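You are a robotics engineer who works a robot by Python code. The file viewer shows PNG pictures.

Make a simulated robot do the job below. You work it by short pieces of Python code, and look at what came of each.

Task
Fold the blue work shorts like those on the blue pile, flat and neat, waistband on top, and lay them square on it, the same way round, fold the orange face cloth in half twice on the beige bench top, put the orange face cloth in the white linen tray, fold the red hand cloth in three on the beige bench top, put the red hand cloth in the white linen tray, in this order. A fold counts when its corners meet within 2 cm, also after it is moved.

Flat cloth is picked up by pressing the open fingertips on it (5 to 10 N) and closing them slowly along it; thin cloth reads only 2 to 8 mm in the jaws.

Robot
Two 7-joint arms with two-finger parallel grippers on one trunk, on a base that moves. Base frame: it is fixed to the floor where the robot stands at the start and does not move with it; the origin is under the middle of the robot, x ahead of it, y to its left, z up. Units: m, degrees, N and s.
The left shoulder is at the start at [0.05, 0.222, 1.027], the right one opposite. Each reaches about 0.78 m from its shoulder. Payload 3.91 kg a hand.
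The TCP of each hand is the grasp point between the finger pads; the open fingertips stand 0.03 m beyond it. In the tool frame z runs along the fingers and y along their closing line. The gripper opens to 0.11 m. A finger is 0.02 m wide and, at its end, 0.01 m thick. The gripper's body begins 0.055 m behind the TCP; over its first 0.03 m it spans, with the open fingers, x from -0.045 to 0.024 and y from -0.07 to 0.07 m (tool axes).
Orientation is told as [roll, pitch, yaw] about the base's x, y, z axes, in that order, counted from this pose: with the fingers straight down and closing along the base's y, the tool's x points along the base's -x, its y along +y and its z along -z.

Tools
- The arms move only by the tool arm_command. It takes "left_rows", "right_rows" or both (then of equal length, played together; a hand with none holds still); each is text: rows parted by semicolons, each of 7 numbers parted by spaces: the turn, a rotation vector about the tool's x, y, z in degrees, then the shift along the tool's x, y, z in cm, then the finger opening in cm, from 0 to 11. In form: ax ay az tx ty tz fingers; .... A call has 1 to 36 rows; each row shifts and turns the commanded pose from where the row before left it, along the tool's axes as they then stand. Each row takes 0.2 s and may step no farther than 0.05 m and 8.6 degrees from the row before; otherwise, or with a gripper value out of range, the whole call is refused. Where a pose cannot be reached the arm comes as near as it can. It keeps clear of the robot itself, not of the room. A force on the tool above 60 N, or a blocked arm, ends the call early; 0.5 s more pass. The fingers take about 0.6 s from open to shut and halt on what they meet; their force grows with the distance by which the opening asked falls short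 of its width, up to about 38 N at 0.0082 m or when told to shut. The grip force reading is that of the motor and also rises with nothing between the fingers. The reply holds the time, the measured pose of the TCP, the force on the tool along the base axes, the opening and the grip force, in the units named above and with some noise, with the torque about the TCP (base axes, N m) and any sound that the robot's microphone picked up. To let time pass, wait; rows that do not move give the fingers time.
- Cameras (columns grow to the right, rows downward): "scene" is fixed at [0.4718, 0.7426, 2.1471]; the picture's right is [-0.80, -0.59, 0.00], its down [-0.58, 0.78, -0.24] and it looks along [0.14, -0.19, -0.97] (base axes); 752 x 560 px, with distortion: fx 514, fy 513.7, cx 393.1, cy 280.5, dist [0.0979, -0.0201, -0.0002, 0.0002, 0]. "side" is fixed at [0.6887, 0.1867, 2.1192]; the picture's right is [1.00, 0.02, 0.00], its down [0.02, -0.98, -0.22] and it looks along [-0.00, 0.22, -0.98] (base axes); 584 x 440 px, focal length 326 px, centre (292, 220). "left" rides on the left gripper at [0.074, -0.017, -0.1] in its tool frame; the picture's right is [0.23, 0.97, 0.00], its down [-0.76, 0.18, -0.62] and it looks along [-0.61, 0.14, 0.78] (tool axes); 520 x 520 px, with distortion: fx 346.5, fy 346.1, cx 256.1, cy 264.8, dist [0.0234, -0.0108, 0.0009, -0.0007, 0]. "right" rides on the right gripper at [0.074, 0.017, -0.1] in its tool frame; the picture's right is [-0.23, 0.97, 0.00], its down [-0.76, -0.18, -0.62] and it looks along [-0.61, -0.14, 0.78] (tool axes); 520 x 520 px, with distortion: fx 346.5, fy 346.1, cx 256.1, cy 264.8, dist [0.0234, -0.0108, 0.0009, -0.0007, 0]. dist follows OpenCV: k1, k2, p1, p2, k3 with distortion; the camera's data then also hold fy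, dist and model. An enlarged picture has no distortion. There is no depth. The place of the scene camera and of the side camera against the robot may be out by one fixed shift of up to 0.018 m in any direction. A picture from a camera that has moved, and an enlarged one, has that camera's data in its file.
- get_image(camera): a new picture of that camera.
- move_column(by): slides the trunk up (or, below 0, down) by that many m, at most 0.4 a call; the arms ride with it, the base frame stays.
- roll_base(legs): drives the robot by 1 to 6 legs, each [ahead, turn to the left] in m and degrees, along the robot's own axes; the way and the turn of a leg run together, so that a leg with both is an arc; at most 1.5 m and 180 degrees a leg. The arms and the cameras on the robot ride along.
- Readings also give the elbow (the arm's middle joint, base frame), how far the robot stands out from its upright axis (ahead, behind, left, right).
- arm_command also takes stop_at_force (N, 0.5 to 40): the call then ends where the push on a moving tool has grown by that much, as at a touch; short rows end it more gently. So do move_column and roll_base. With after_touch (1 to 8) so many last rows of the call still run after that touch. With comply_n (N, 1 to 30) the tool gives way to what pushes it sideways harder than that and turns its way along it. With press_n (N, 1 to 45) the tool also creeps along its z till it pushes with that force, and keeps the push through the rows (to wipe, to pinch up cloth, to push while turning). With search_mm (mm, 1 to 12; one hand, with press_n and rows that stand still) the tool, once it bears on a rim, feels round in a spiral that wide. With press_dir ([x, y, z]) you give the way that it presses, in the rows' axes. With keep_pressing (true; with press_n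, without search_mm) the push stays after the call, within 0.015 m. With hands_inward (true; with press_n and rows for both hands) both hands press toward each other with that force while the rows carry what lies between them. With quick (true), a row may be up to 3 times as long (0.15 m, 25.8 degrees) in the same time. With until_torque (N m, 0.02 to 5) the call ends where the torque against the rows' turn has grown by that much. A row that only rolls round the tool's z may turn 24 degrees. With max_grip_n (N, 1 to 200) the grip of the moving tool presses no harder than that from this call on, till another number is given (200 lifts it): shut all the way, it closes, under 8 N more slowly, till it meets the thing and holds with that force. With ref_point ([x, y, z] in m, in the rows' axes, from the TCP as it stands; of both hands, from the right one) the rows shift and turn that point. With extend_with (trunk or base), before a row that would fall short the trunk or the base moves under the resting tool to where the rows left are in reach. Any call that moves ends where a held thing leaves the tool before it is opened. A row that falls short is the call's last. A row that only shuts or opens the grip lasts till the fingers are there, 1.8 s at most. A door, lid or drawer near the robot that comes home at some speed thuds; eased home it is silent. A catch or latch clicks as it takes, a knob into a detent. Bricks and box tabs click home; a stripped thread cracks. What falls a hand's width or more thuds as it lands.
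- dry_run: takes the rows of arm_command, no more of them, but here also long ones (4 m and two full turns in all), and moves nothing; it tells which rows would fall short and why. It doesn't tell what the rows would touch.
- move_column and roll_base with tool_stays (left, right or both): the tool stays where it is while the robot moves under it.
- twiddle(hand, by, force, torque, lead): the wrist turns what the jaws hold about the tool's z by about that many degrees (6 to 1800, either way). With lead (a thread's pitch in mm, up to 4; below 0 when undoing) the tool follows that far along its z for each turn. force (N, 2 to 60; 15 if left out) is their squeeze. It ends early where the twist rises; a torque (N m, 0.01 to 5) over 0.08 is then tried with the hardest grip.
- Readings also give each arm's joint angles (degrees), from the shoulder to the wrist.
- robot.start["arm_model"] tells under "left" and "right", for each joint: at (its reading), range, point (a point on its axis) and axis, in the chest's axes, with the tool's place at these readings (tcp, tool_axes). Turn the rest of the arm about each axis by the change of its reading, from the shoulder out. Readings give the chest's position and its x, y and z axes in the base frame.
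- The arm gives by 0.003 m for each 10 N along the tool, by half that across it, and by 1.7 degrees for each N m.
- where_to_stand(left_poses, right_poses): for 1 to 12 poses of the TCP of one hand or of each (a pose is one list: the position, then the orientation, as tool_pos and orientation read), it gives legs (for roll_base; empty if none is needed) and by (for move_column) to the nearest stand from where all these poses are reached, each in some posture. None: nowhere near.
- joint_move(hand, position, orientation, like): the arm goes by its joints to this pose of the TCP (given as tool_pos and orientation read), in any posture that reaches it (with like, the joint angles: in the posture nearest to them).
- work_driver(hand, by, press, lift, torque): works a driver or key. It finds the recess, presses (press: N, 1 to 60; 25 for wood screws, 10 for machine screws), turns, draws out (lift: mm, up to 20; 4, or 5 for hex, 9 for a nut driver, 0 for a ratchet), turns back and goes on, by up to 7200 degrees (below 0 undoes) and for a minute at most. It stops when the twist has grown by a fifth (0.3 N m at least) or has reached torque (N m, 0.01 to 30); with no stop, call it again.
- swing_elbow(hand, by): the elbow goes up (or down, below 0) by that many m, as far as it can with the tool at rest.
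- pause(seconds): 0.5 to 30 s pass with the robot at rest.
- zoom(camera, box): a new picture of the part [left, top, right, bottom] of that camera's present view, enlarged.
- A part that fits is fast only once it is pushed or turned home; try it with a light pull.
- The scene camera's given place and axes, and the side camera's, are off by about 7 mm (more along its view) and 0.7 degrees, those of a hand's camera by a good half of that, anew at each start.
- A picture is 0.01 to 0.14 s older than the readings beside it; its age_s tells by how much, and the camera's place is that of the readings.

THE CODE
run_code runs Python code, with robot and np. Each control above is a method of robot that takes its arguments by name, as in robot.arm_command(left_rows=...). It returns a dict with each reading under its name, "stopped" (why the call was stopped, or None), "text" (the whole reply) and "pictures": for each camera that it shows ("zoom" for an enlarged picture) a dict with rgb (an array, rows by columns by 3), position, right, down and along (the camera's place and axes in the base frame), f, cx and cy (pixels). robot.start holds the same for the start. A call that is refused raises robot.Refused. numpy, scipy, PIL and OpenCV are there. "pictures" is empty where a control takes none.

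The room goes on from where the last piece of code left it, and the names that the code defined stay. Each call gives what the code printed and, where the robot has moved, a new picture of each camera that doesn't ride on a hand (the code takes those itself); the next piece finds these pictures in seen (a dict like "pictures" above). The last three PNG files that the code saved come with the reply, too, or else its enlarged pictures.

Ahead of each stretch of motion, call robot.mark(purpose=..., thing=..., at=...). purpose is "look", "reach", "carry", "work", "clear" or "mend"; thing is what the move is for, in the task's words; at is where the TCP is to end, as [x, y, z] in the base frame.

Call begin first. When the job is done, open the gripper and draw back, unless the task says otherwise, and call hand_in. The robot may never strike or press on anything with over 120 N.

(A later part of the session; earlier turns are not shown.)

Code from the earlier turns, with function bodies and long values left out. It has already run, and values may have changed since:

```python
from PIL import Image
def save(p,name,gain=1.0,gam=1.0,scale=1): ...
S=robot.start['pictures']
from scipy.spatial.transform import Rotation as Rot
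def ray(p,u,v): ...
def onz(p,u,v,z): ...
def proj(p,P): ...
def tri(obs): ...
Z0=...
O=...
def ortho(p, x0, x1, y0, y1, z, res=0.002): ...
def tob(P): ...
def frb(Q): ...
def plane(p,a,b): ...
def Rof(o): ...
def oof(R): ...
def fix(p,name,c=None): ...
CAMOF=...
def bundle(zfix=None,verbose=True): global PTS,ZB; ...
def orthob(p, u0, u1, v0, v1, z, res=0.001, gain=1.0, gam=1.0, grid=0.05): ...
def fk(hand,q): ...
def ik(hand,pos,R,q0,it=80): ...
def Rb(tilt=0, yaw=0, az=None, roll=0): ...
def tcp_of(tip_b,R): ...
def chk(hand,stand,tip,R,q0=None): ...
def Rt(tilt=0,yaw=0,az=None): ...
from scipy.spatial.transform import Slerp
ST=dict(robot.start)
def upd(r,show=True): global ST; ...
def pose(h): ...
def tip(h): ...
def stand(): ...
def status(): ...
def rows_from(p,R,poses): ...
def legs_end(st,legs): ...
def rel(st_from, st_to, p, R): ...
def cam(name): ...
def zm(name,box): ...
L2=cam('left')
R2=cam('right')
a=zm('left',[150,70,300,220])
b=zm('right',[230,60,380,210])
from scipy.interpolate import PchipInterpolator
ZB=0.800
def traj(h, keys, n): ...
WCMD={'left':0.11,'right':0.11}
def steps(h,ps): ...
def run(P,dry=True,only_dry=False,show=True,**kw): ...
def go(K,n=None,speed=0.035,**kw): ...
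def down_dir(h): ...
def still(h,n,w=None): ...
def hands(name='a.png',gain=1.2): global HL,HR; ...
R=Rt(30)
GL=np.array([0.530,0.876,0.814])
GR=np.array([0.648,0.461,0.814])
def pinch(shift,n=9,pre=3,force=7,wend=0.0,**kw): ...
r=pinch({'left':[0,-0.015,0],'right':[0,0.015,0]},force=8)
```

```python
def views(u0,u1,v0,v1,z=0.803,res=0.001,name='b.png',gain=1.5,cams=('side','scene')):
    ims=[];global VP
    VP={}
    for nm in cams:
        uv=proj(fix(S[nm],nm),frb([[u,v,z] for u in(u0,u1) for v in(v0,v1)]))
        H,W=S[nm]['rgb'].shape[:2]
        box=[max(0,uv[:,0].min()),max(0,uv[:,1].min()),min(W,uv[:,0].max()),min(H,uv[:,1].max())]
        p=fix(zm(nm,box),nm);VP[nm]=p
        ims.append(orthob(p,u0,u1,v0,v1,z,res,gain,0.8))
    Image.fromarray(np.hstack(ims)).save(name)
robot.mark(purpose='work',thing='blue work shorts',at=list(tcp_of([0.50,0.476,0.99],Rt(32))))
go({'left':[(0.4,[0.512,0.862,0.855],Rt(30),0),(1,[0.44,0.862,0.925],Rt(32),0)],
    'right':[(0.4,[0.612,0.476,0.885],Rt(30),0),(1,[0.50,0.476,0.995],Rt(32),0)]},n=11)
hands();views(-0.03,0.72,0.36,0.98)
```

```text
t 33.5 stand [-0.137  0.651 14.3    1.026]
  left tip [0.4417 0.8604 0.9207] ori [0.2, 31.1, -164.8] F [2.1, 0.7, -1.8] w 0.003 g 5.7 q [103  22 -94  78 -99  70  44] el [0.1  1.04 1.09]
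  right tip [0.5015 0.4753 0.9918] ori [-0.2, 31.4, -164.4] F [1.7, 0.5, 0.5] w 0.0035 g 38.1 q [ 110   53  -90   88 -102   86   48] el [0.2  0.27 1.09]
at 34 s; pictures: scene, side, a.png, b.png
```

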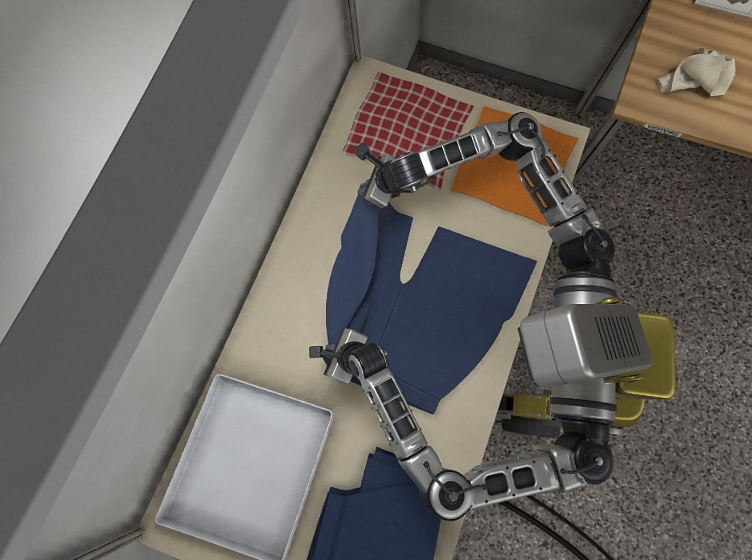

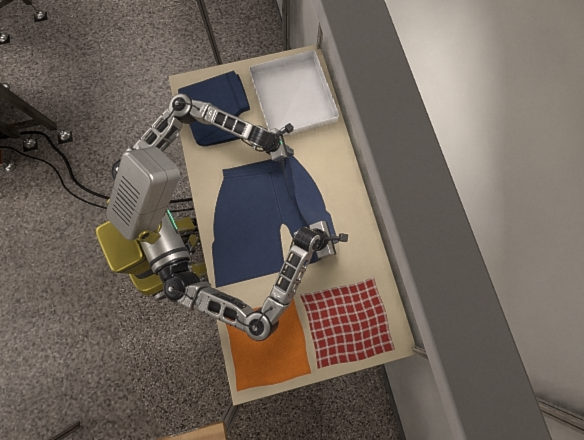

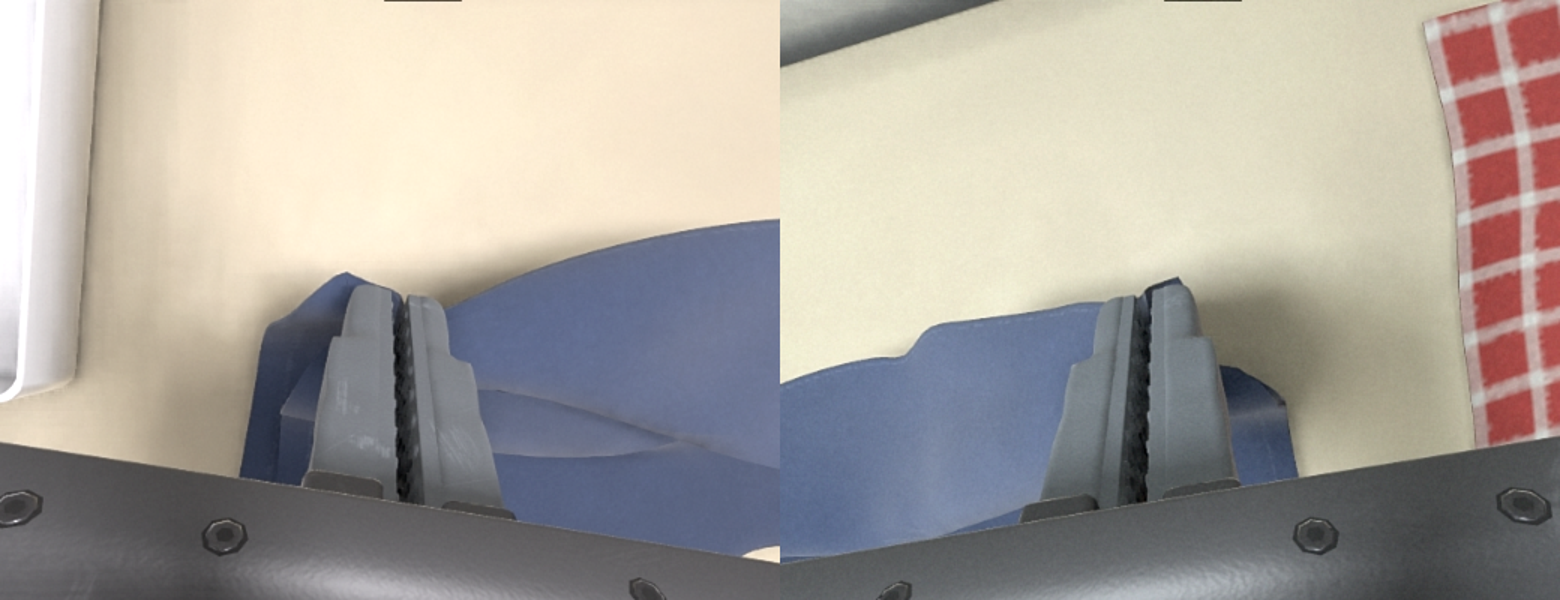

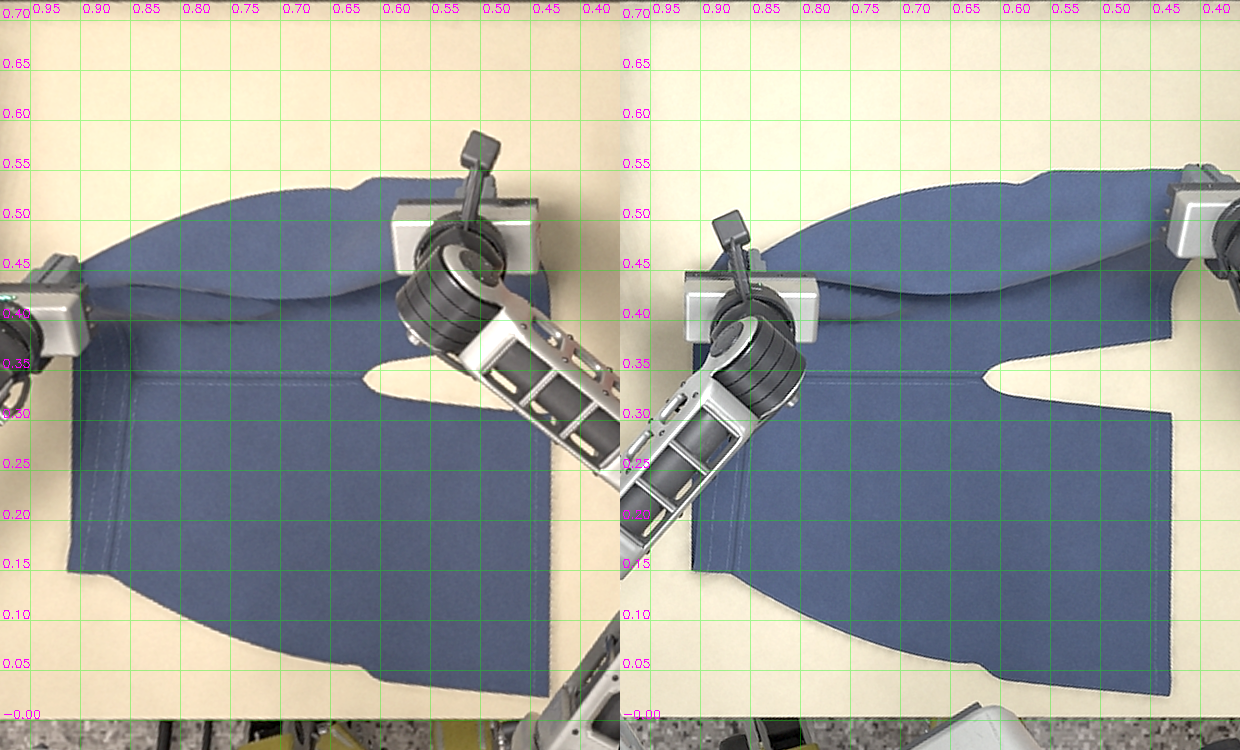

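```python
def qn(h): return ST[h+'_joint angles']
st=stand()
for t in (45,60):
    print(t,chk('left',st,[0.35,0.862,0.968],Rt(t),qn('left')),chk('right',st,[0.36,0.476,1.075],Rt(t),qn('right')))
for legs in ([[-0.25,-14]],[[-0.28,-10]],[[-0.27,-16]]):
    s2=tuple(legs_end(st,legs))+(1.026,);print(np.round(s2,3))
    for t in (50,80,100):
        print(' apex',t,chk('left',s2,[0.35,0.862,0.968],Rt(t),qn('left'))[:2],chk('right',s2,[0.36,0.476,1.075],Rt(t),qn('right'))[:2])
    for t in (30,45):
        print(' down',t,chk('left',s2,[0.16,0.862,0.82],Rt(t),qn('left'))[:2],chk('right',s2,[0.04,0.476,0.82],Rt(t),qn('right'))[:2])
```

```text
45 (array([ 110.,   39.,  -94.,  114., -113.,   71.,   67.]), np.float64(0.0), array([0.0351, 1.1024, 1.1093])) (array([ 124.,   66.,  -83.,  123., -100.,   99.,   67.]), np.float64(0.0003), array([0.1423, 0.2219, 1.1081]))
60 (array([ 107.,   43.,  -97.,  124., -136.,   67.,   80.]), np.float64(0.0001), array([0.024 , 1.1167, 1.0906])) (array([ 123.,   71.,  -84.,  135., -115.,   94.,   73.]), np.float64(0.0001), array([0.128 , 0.2061, 1.0908]))
[-0.385  0.619  0.3    1.026]
 apex 50 (array([ 101.,   32.,  -95.,   61., -110.,   53.,   37.]), np.float64(0.0002)) (array([ 109.,   12.,  -87.,   40., -108.,   65.,   32.]), np.float64(0.0))
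 apex 80 (array([  84.,   42.,  -84.,   81., -163.,   40.,   76.]), np.float64(0.0252)) (array([ 102.,   27.,  -93.,   74., -152.,   50.,   74.]), np.float64(0.0))
 apex 100 (array([  40.,   -4.,    9.,   78., -163.,   20.,  -24.]), np.float64(0.0001)) (array([ 124.,   10., -146.,   77., -163.,   51.,  145.]), np.float64(0.0687))
 down 30 (array([  98.,   54., -103.,  105., -113.,   65.,   58.]), np.float64(0.0001)) (array([  96.,   47., -100.,  132., -121.,   82.,   89.]), np.float64(0.0))
 down 45 (array([  95.,   59., -106.,  116., -137.,   59.,   74.]), np.float64(0.0001)) (array([  91.,   48., -104.,  140., -145.,   86.,   99.]), np.float64(0.0))
[-0.413  0.606  4.3    1.026]
 apex 50 (array([  99.,   17.,  -91.,   37., -102.,   50.,   20.]), np.float64(0.0)) (array([ 109.,    9.,  -87.,   28., -107.,   63.,   26.]), np.float64(0.0003))
 apex 80 (array([  83.,   31.,  -80.,   65., -163.,   32.,   68.]), np.float64(0.0062)) (array([ 102.,   28.,  -93.,   69., -152.,   48.,   72.]), np.float64(0.0))
 apex 100 (array([  49.,   -0.,   -1.,   62., -163.,   11.,  -16.]), np.float64(0.0001)) (array([ 122.,   12., -146.,   72., -163.,   49.,  143.]), np.float64(0.0673))
 down 30 (array([  96.,   45., -101.,   93., -109.,   62.,   50.]), np.float64(0.0002)) (array([  96.,   49., -100.,  128., -121.,   81.,   88.]), np.float64(0.0002))
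 down 45 (array([  94.,   51., -104.,  105., -133.,   54.,   68.]), np.float64(0.0)) (array([  91.,   49., -104.,  137., -144.,   85.,   99.]), np.float64(0.0))
[-0.405  0.621 -1.7    1.026]
 apex 50 (array([ 101.,   31.,  -94.,   56., -108.,   52.,   34.]), np.float64(0.0)) (array([ 109.,   -5.,  -84.,    8., -103.,   60.,   13.]), np.float64(0.0027))
 apex 80 (array([  85.,   42.,  -86.,   77., -163.,   38.,   76.]), np.float64(0.0218)) (array([ 101.,   21.,  -92.,   64., -150.,   44.,   70.]), np.float64(0.0))
 apex 100 (array([  43.,   -2.,    9.,   74., -163.,   18.,  -23.]), np.float64(0.0003)) (array([ 120.,    6., -146.,   67., -163.,   46.,  146.]), np.float64(0.0703))
 down 30 (array([  97.,   54., -103.,  102., -112.,   64.,   57.]), np.float64(0.0001)) (array([  95.,   44.,  -99.,  126., -120.,   79.,   84.]), np.float64(0.0001))
 down 45 (array([  95.,   59., -106.,  113., -136.,   58.,   73.]), np.float64(0.0)) (array([  91.,   45., -103.,  135., -144.,   82.,   95.]), np.float64(0.0))
at 34 s; pictures: none, as the robot has not moved
```

```python
robot.mark(purpose='work',thing='blue work shorts',at=list(tcp_of([0.36,0.476,1.08],Rt(48))))
go({'left':[(0.5,[0.395,0.863,0.955],Rt(40),0),(1,[0.35,0.864,0.970],Rt(48),0)],
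    'right':[(0.5,[0.43,0.475,1.05],Rt(40),0),(1,[0.36,0.475,1.08],Rt(48),0)]},n=8)
r=upd(robot.roll_base(legs=[[-0.25,-14]],tool_stays='both'))
hands();views(-0.03,0.72,0.36,0.98)
```

```text
t 36.4 stand [-0.138  0.651 14.3    1.027]
  left tip [0.3501 0.8637 0.9702] ori [0.0, 48.2, -164.4] F [4.4, 1.2, -0.9] w 0.003 g 6.1 q [ 110   40  -94  116 -117   70   69] el [0.03 1.11 1.11]
  right tip [0.3602 0.4744 1.079 ] ori [0.3, 48.0, -164.4] F [0.6, 1.6, 0.7] w 0.0035 g 37.7 q [ 125   66  -83  125 -102   98   67] el [0.14 0.22 1.11]
t 42.6 stand [-0.391  0.619  0.2    1.027]
  left tip [0.344  0.8626 0.9692] ori [-0.1, 48.4, -165.0] F [3.0, 0.1, -1.1] w 0.003 g 5.6 q [ 101   31  -94   59 -108   55   34] el [-0.08  0.98  1.08]
  right tip [0.3544 0.4749 1.0788] ori [0.6, 48.1, -164.3] F [1.0, 1.7, -0.1] w 0.0035 g 38.2 q [ 110    9  -86   34 -106   66   28] el [-0.06  0.37  1.13]
at 43 s; pictures: scene, side, a.png, b.png
```

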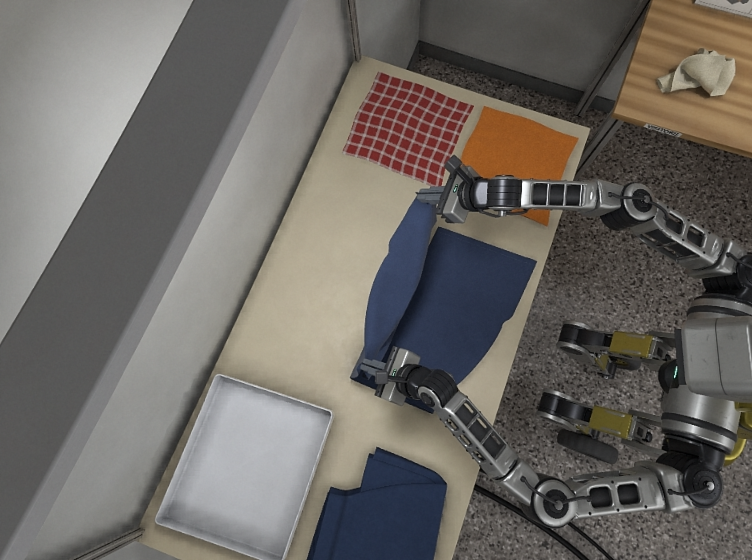

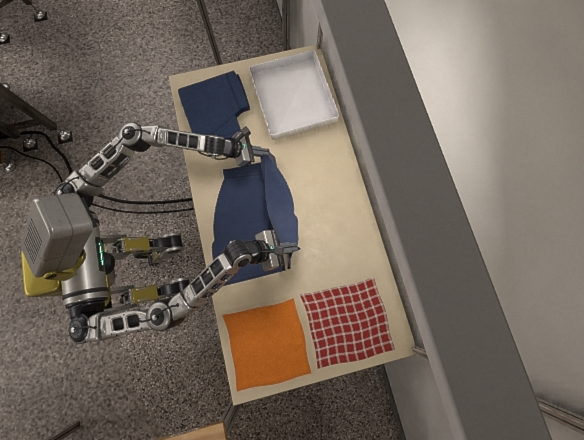

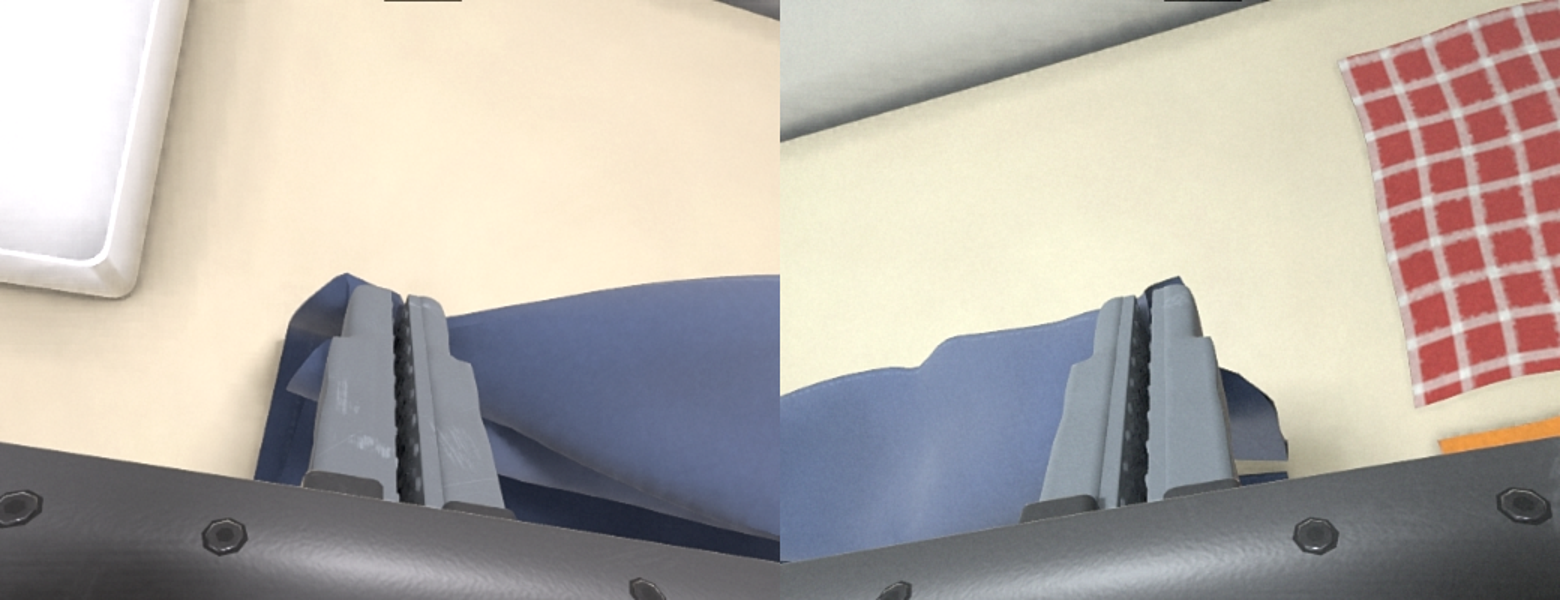

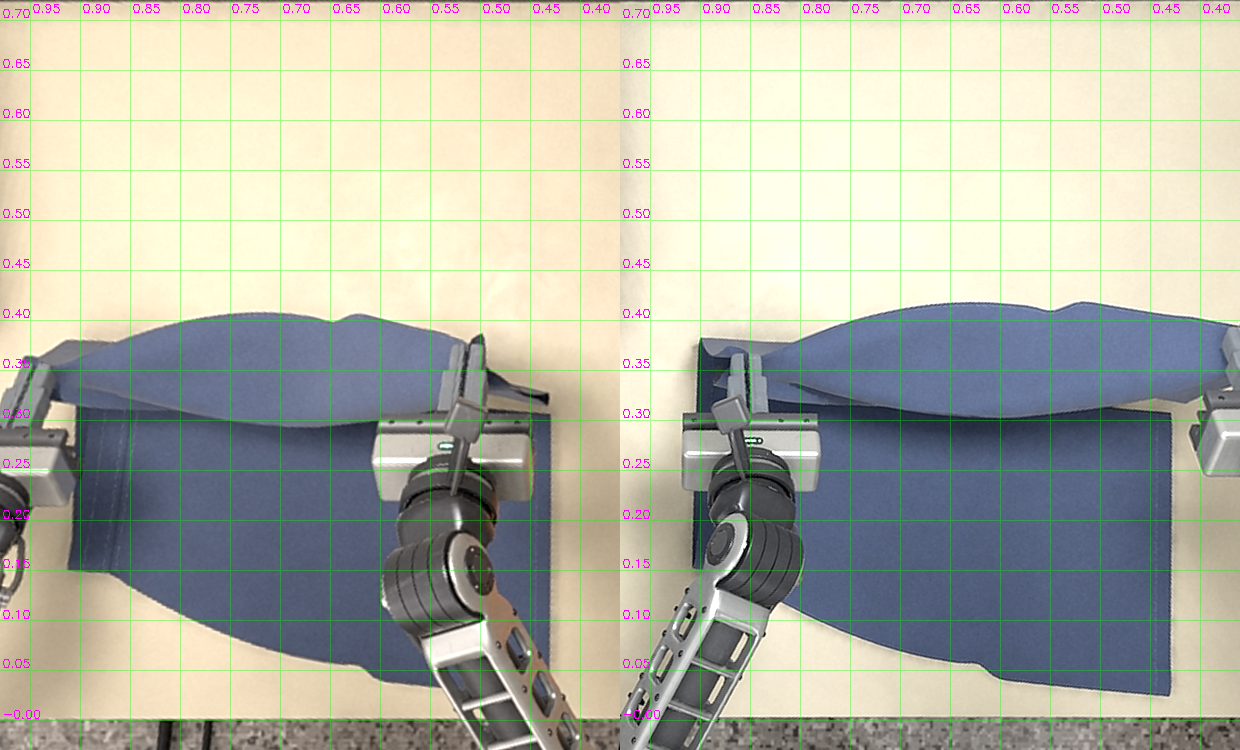

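```python
robot.mark(purpose='work',thing='blue work shorts',at=list(tcp_of([0.27,0.474,1.105],Rt(72))))
go({'left':[(0.5,[0.33,0.865,0.994],Rt(60),0),(1,[0.295,0.866,0.992],Rt(72),0)],
    'right':[(0.5,[0.325,0.474,1.108],Rt(60),0),(1,[0.27,0.473,1.105],Rt(72),0)]},n=8)
hands();views(-0.03,0.55,0.36,0.98)
```

```text
t 45.4 stand [-0.391  0.619  0.2    1.026]
  left tip [0.2952 0.8663 0.992 ] ori [-0.1, 72.2, -164.8] F [3.6, -0.8, -0.5] w 0.003 g 6.0 q [  98   49  -96   94 -149   47   72] el [-0.13  1.05  1.06]
  right tip [0.2696 0.4728 1.1044] ori [-0.3, 72.0, -164.7] F [1.0, -0.1, 0.3] w 0.0035 g 37.8 q [ 111   36  -91   93 -136   64   69] el [-0.1   0.24  1.12]
at 46 s; pictures: scene, side, a.png, b.png
```

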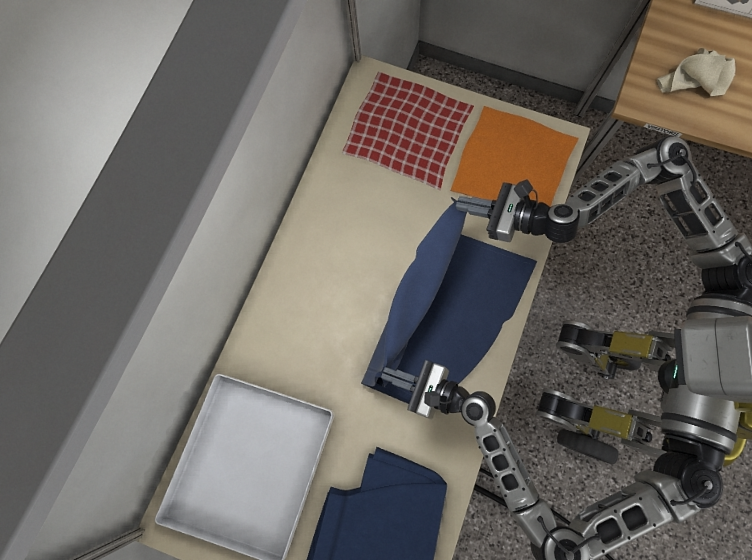

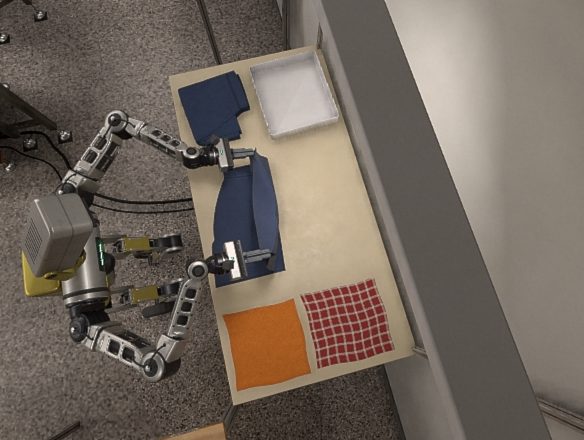

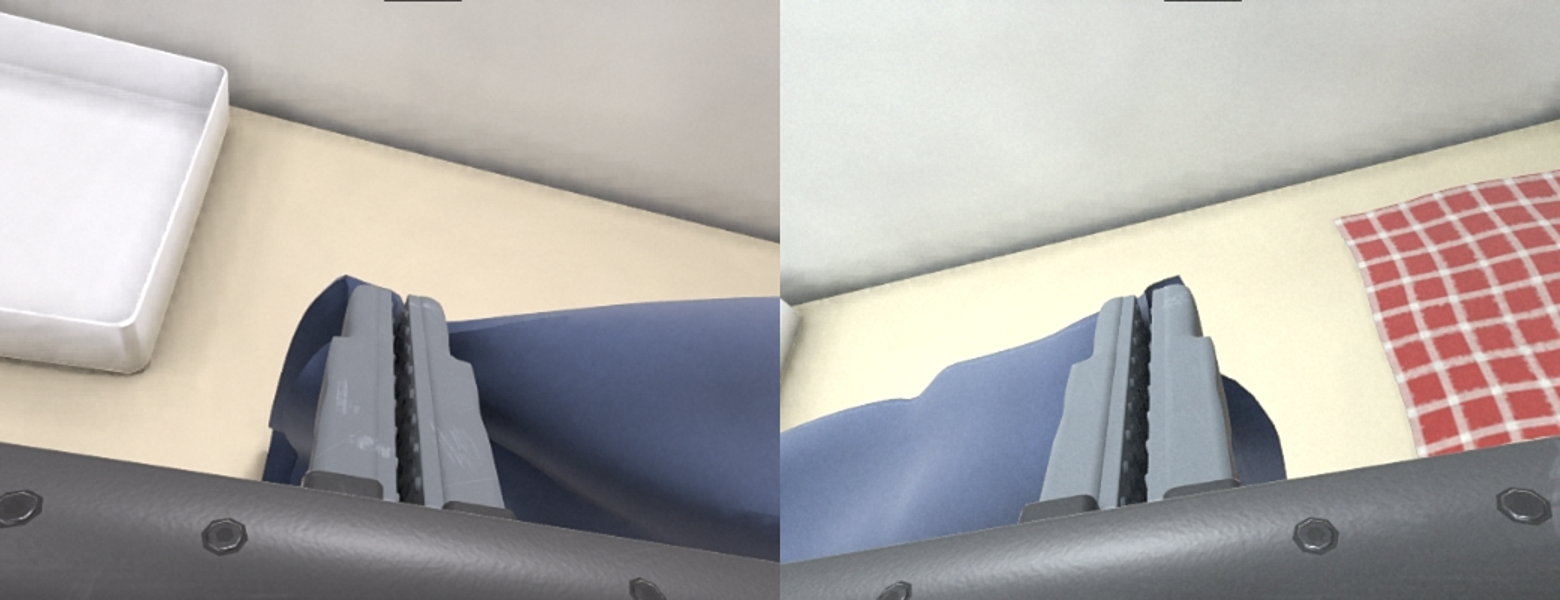

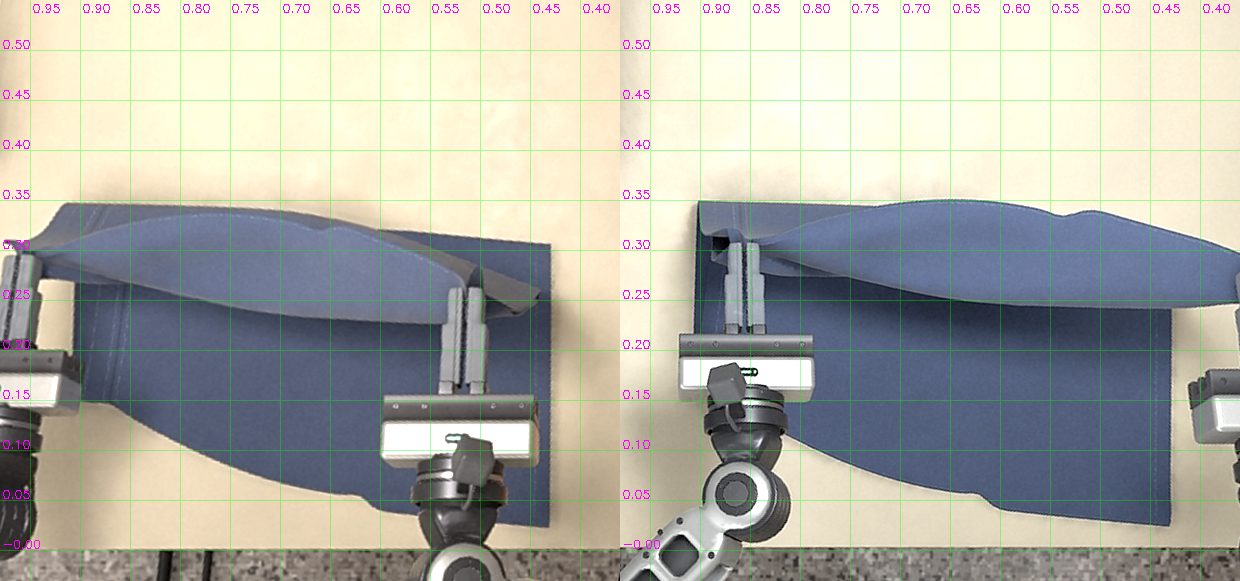

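```python
robot.mark(purpose='work',thing='blue work shorts',at=list(tcp_of([0.21,0.459,1.08],Rt(74))))
go({'left':[(1,[0.262,0.878,0.978],Rt(74),0)],
    'right':[(1,[0.21,0.459,1.08],Rt(74),0)]},n=7)
hands();views(-0.03,0.55,0.36,0.98)
```

```text
t 48.2 stand [-0.391  0.619  0.2    1.028]
  left tip [0.2616 0.8763 0.9781] ori [-0.1, 73.7, -164.6] F [4.8, -2.2, -0.3] w 0.0032 g 6.2 q [  95   55  -94  104 -156   50   77] el [-0.16  1.08  1.04]
  right tip [0.2104 0.4595 1.0803] ori [0.4, 74.1, -164.2] F [0.7, 0.8, 0.0] w 0.0035 g 38.2 q [ 110   45  -92  112 -143   70   78] el [-0.13  0.2   1.1 ]
at 49 s; pictures: scene, side, a.png, b.png
```

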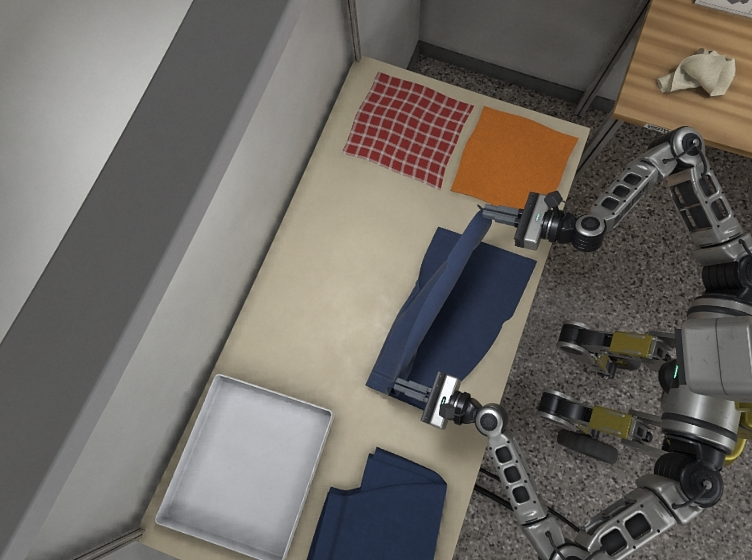

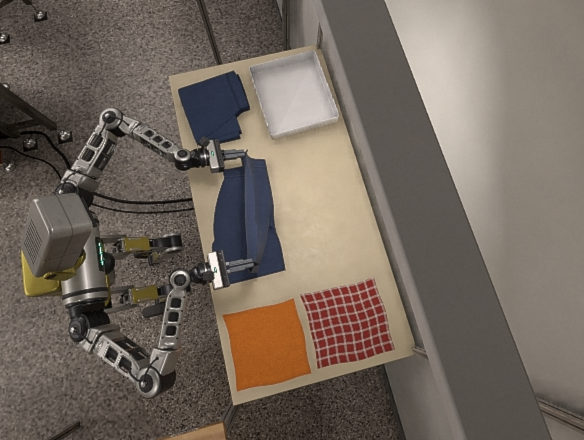

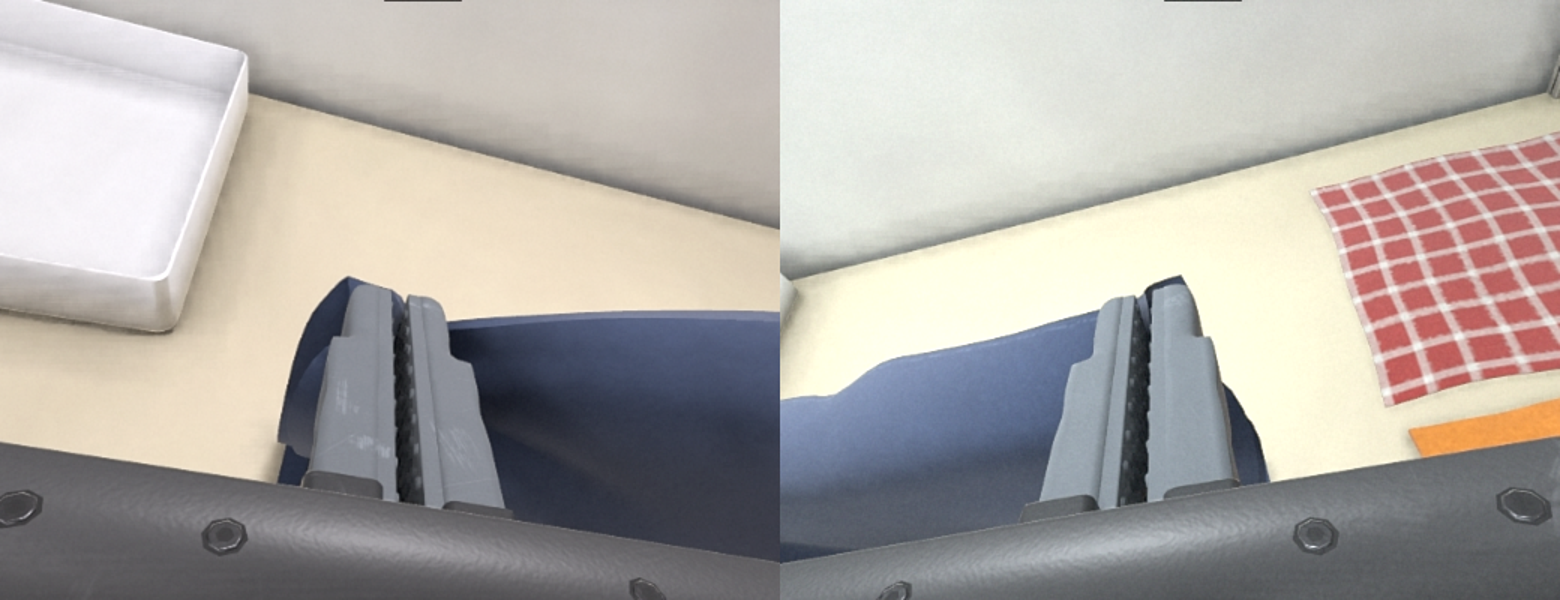

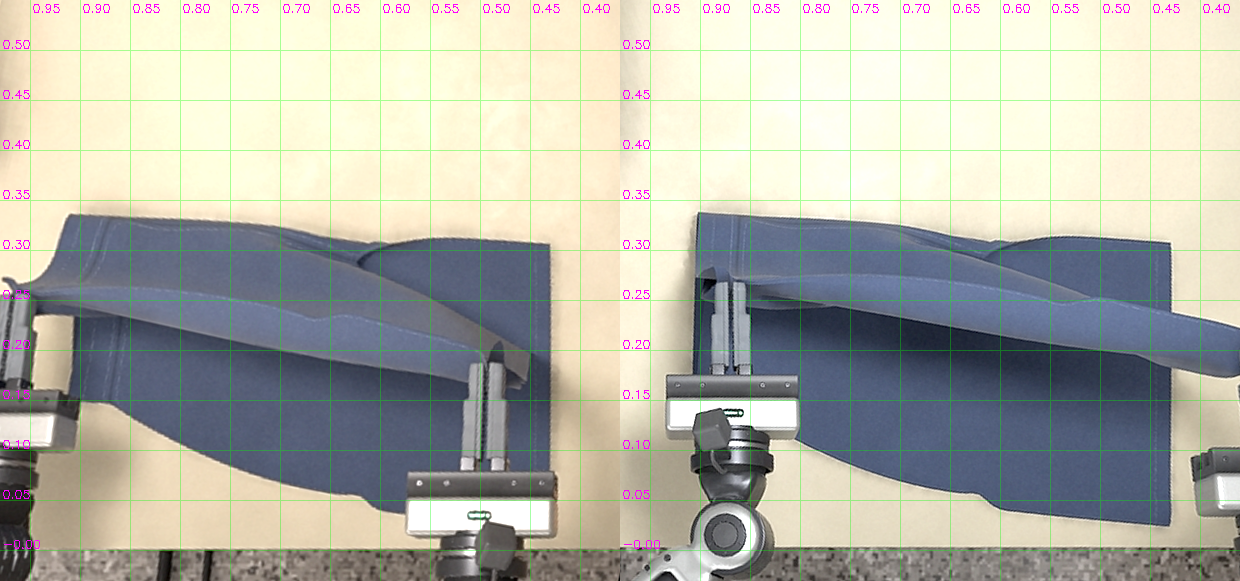

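```python
def keep_dist(P,D,w=1.0):
    # spread or narrow the two tips along v so that they stay D apart
    L,Rr_=[],[]
    for (pl,Rl,wl),(pr,Rr2,wr) in zip(P['left'],P['right']):
        a=tob(pl+0.03*Rl[:,2]);b=tob(pr+0.03*Rr2[:,2]);d=a-b
        e=(np.sqrt(D*D-d[0]**2-d[2]**2)-d[1])*w
        a[1]+=e/2;b[1]-=e/2
        L.append((tcp_of(a,Rl),Rl,wl));Rr_.append((tcp_of(b,Rr2),Rr2,wr))
    return {'left':L,'right':Rr_}
robot.mark(purpose='work',thing='blue work shorts',at=list(tcp_of([0.06,0.46,0.85],Rt(66))))
K={'left':[(1,[0.335,0.877,0.99],Rt(70),0)],'right':[(1,[0.345,0.461,1.092],Rt(70),0)]}
run(keep_dist({h:traj(h,k,7) for h,k in K.items()},0.432))
K={'left':[(0.25,[0.30,0.877,0.965],Rt(72),0),(0.6,[0.235,0.877,0.91],Rt(72),0),(1,[0.175,0.877,0.848],Rt(66),0)],
   'right':[(0.25,[0.28,0.461,1.035],Rt(72),0),(0.6,[0.17,0.461,0.945],Rt(72),0),(1,[0.065,0.461,0.853],Rt(66),0)]}
P=keep_dist({h:traj(h,k,18) for h,k in K.items()},0.432)
run(P,only_dry=True)
views(-0.03,0.55,0.36,0.98)
```

```text
t 50.7 stand [-0.391  0.619  0.2    1.027]
  left tip [0.3346 0.8791 0.9902] ori [0.7, 70.0, -164.1] F [2.9, -2.5, -1.9] w 0.0032 g 6.4 q [  98   44  -95   80 -141   41   63] el [-0.12  1.03  1.06]
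  right tip [0.3446 0.4587 1.0915] ori [-0.3, 70.0, -165.1] F [0.2, 2.4, 3.3] w 0.0035 g 38.3 q [ 108   28  -93   70 -132   53   59] el [-0.08  0.28  1.11]
DRY: left hand would fall short: row 11, 14, 18 (row 11: joint 5 at its end (1 is at the shoulder); short by 0.014 m and 0.0 degrees; another posture of the arm reaches the last pose; with extend_with the robot looks for a place from which the rows are in reach)
right hand would fall short: row 17 (row 17: joint 3, 5 at its end (1 is at the shoulder); short by 0.007 m and 0.0 degrees; another posture of the arm reaches the last pose; with extend_with the robot looks for a place from which the rows are in reach) {'left': array([0.018, 1.009]), 'right': array([0.03 , 1.009])}
at 53 s; pictures: scene, side, b.png
```

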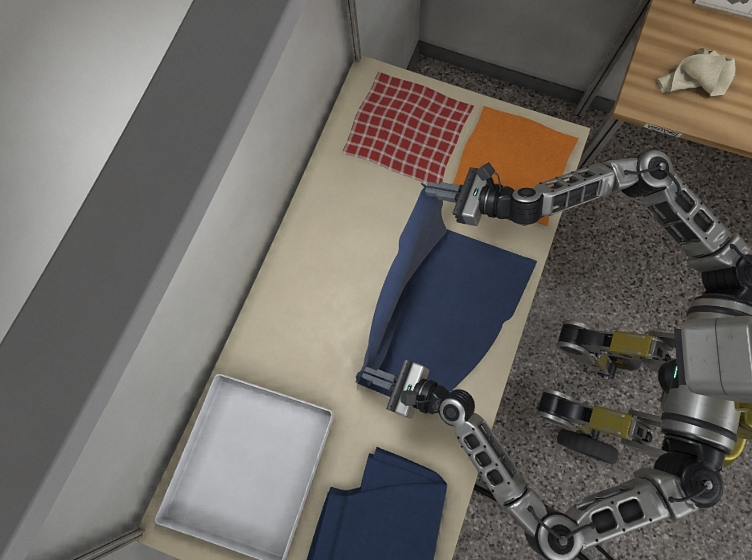

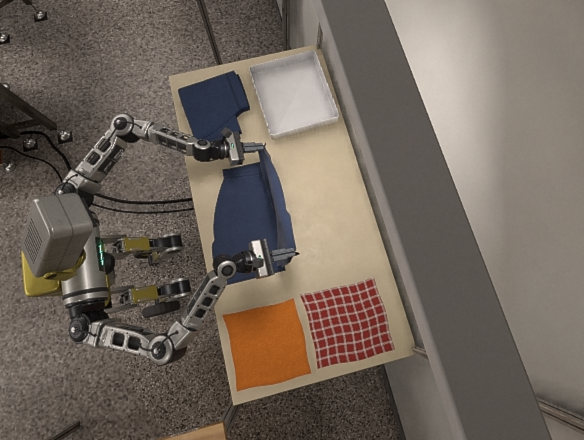

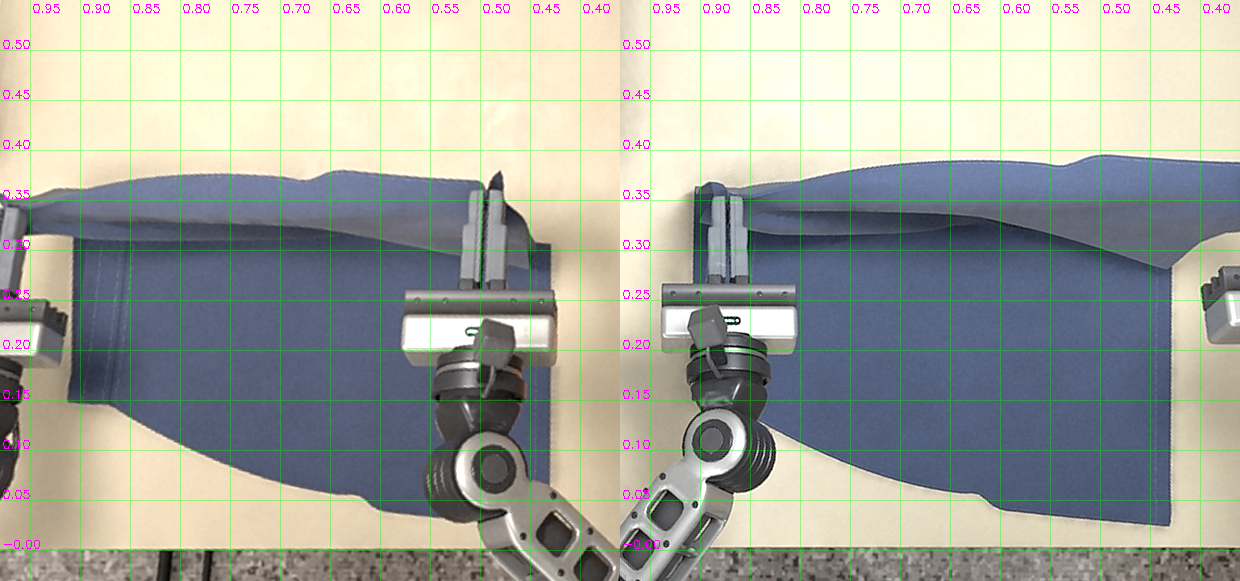

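```python
K={'left':[(0.17,[0.35,0.877,0.975],Rt(68),0),(0.36,[0.31,0.877,0.968],Rt(68),0),(0.55,[0.27,0.877,0.942],Rt(66),0),(0.75,[0.222,0.877,0.90],Rt(63),0),(1,[0.178,0.877,0.85],Rt(60),0)],
   'right':[(0.17,[0.372,0.461,1.06],Rt(68),0),(0.36,[0.295,0.461,1.052],Rt(68),0),(0.55,[0.22,0.461,1.0],Rt(66),0),(0.75,[0.145,0.461,0.93],Rt(63),0),(1,[0.07,0.461,0.857],Rt(60),0)]}
P=keep_dist({h:traj(h,k,24) for h,k in K.items()},0.432)
run(P)
hands();views(-0.03,0.45,0.36,0.98,res=0.0008)
```

```text
t 57.9 stand [-0.391  0.619  0.2    1.03 ]
  left tip [0.1783 0.8783 0.8499] ori [-0.4, 60.1, -165.0] F [3.5, -2.7, -0.5] w 0.0035 g 7.1 q [  87   63 -101  117 -159   54   82] el [-0.19  1.1   1.02]
  right tip [0.0702 0.4602 0.8578] ori [-0.1, 60.1, -164.5] F [2.9, 2.3, 1.7] w 0.0035 g 38.4 q [  90   51 -106  140 -163   85   99] el [-0.14  0.18  1.02]
at 58 s; pictures: scene, side, a.png, b.png
```

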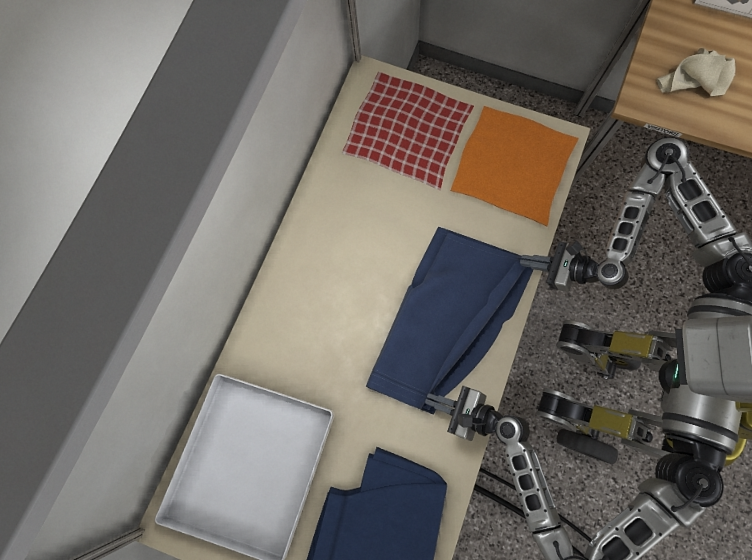

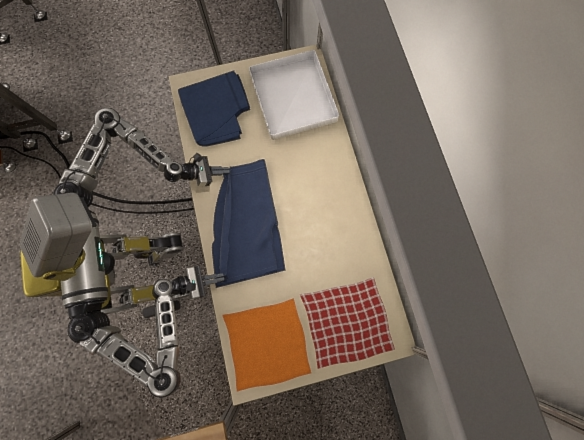

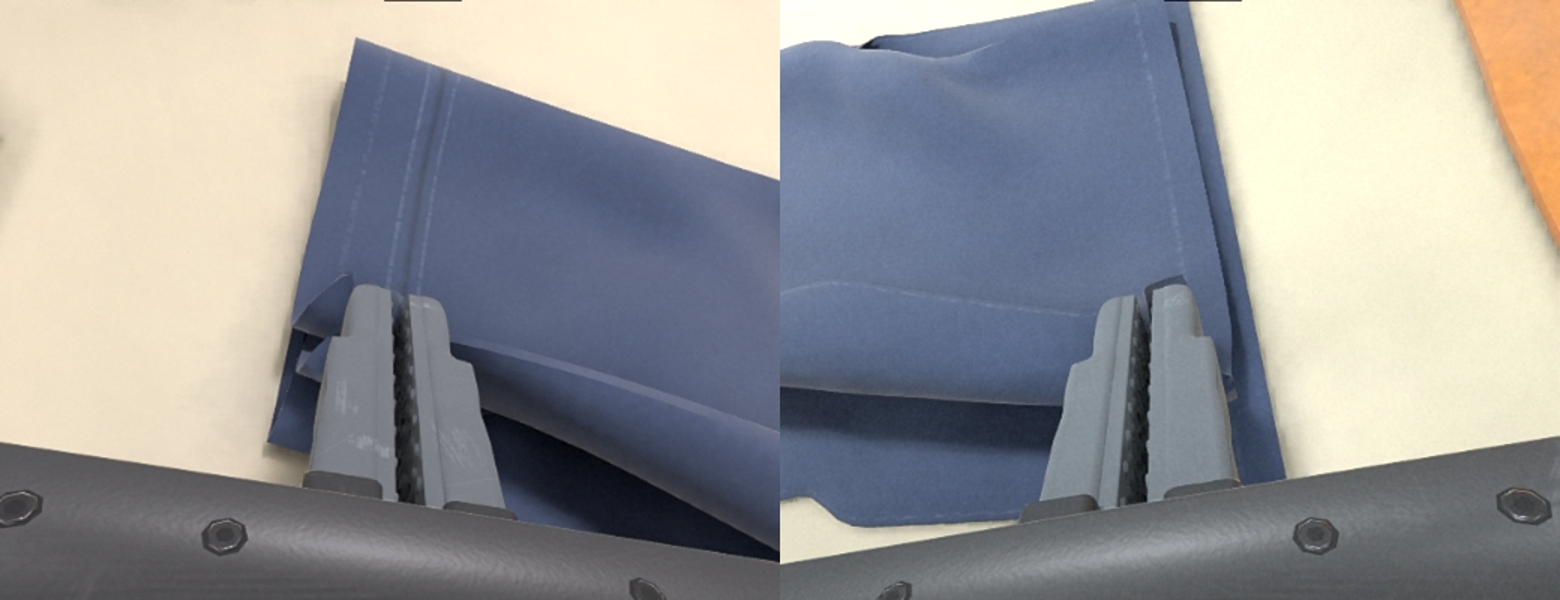

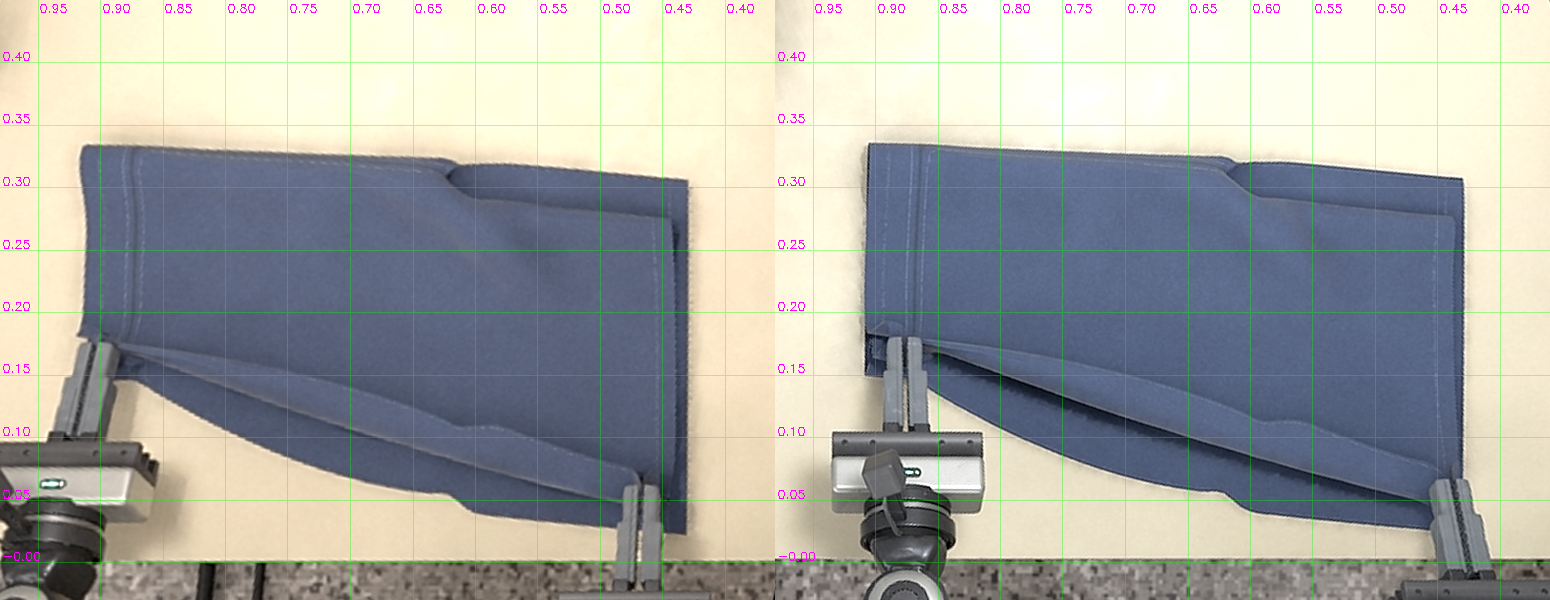

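```python
robot.mark(purpose='mend',thing='blue work shorts',at=list(tcp_of([0.385,0.456,1.102],Rt(66))))
K={'left':[(0.35,[0.245,0.877,0.925],Rt(62),0),(0.75,[0.325,0.877,0.978],Rt(65),0),(1,[0.355,0.877,0.982],Rt(66),0)],
   'right':[(0.35,[0.19,0.458,0.985],Rt(62),0),(0.75,[0.32,0.456,1.10],Rt(65),0),(1,[0.385,0.456,1.104],Rt(66),0)]}
P=keep_dist({h:traj(h,k,16) for h,k in K.items()},0.432)
run(P)
views(-0.03,0.5,0.33,0.98,res=0.00085)
```

```text
t 61.9 stand [-0.391  0.619  0.2    1.026]
  left tip [0.3555 0.8743 0.9814] ori [-0.2, 66.0, -164.6] F [1.9, -0.5, -0.7] w 0.003 g 5.8 q [  98   38  -96   71 -132   41   56] el [-0.1   1.01  1.06]
  right tip [0.385  0.4587 1.1025] ori [0.3, 65.6, -164.4] F [-0.7, 1.6, 0.7] w 0.0035 g 38.6 q [ 107   16  -89   46 -120   51   40] el [-0.06  0.33  1.11]
at 63 s; pictures: scene, side, b.png
```

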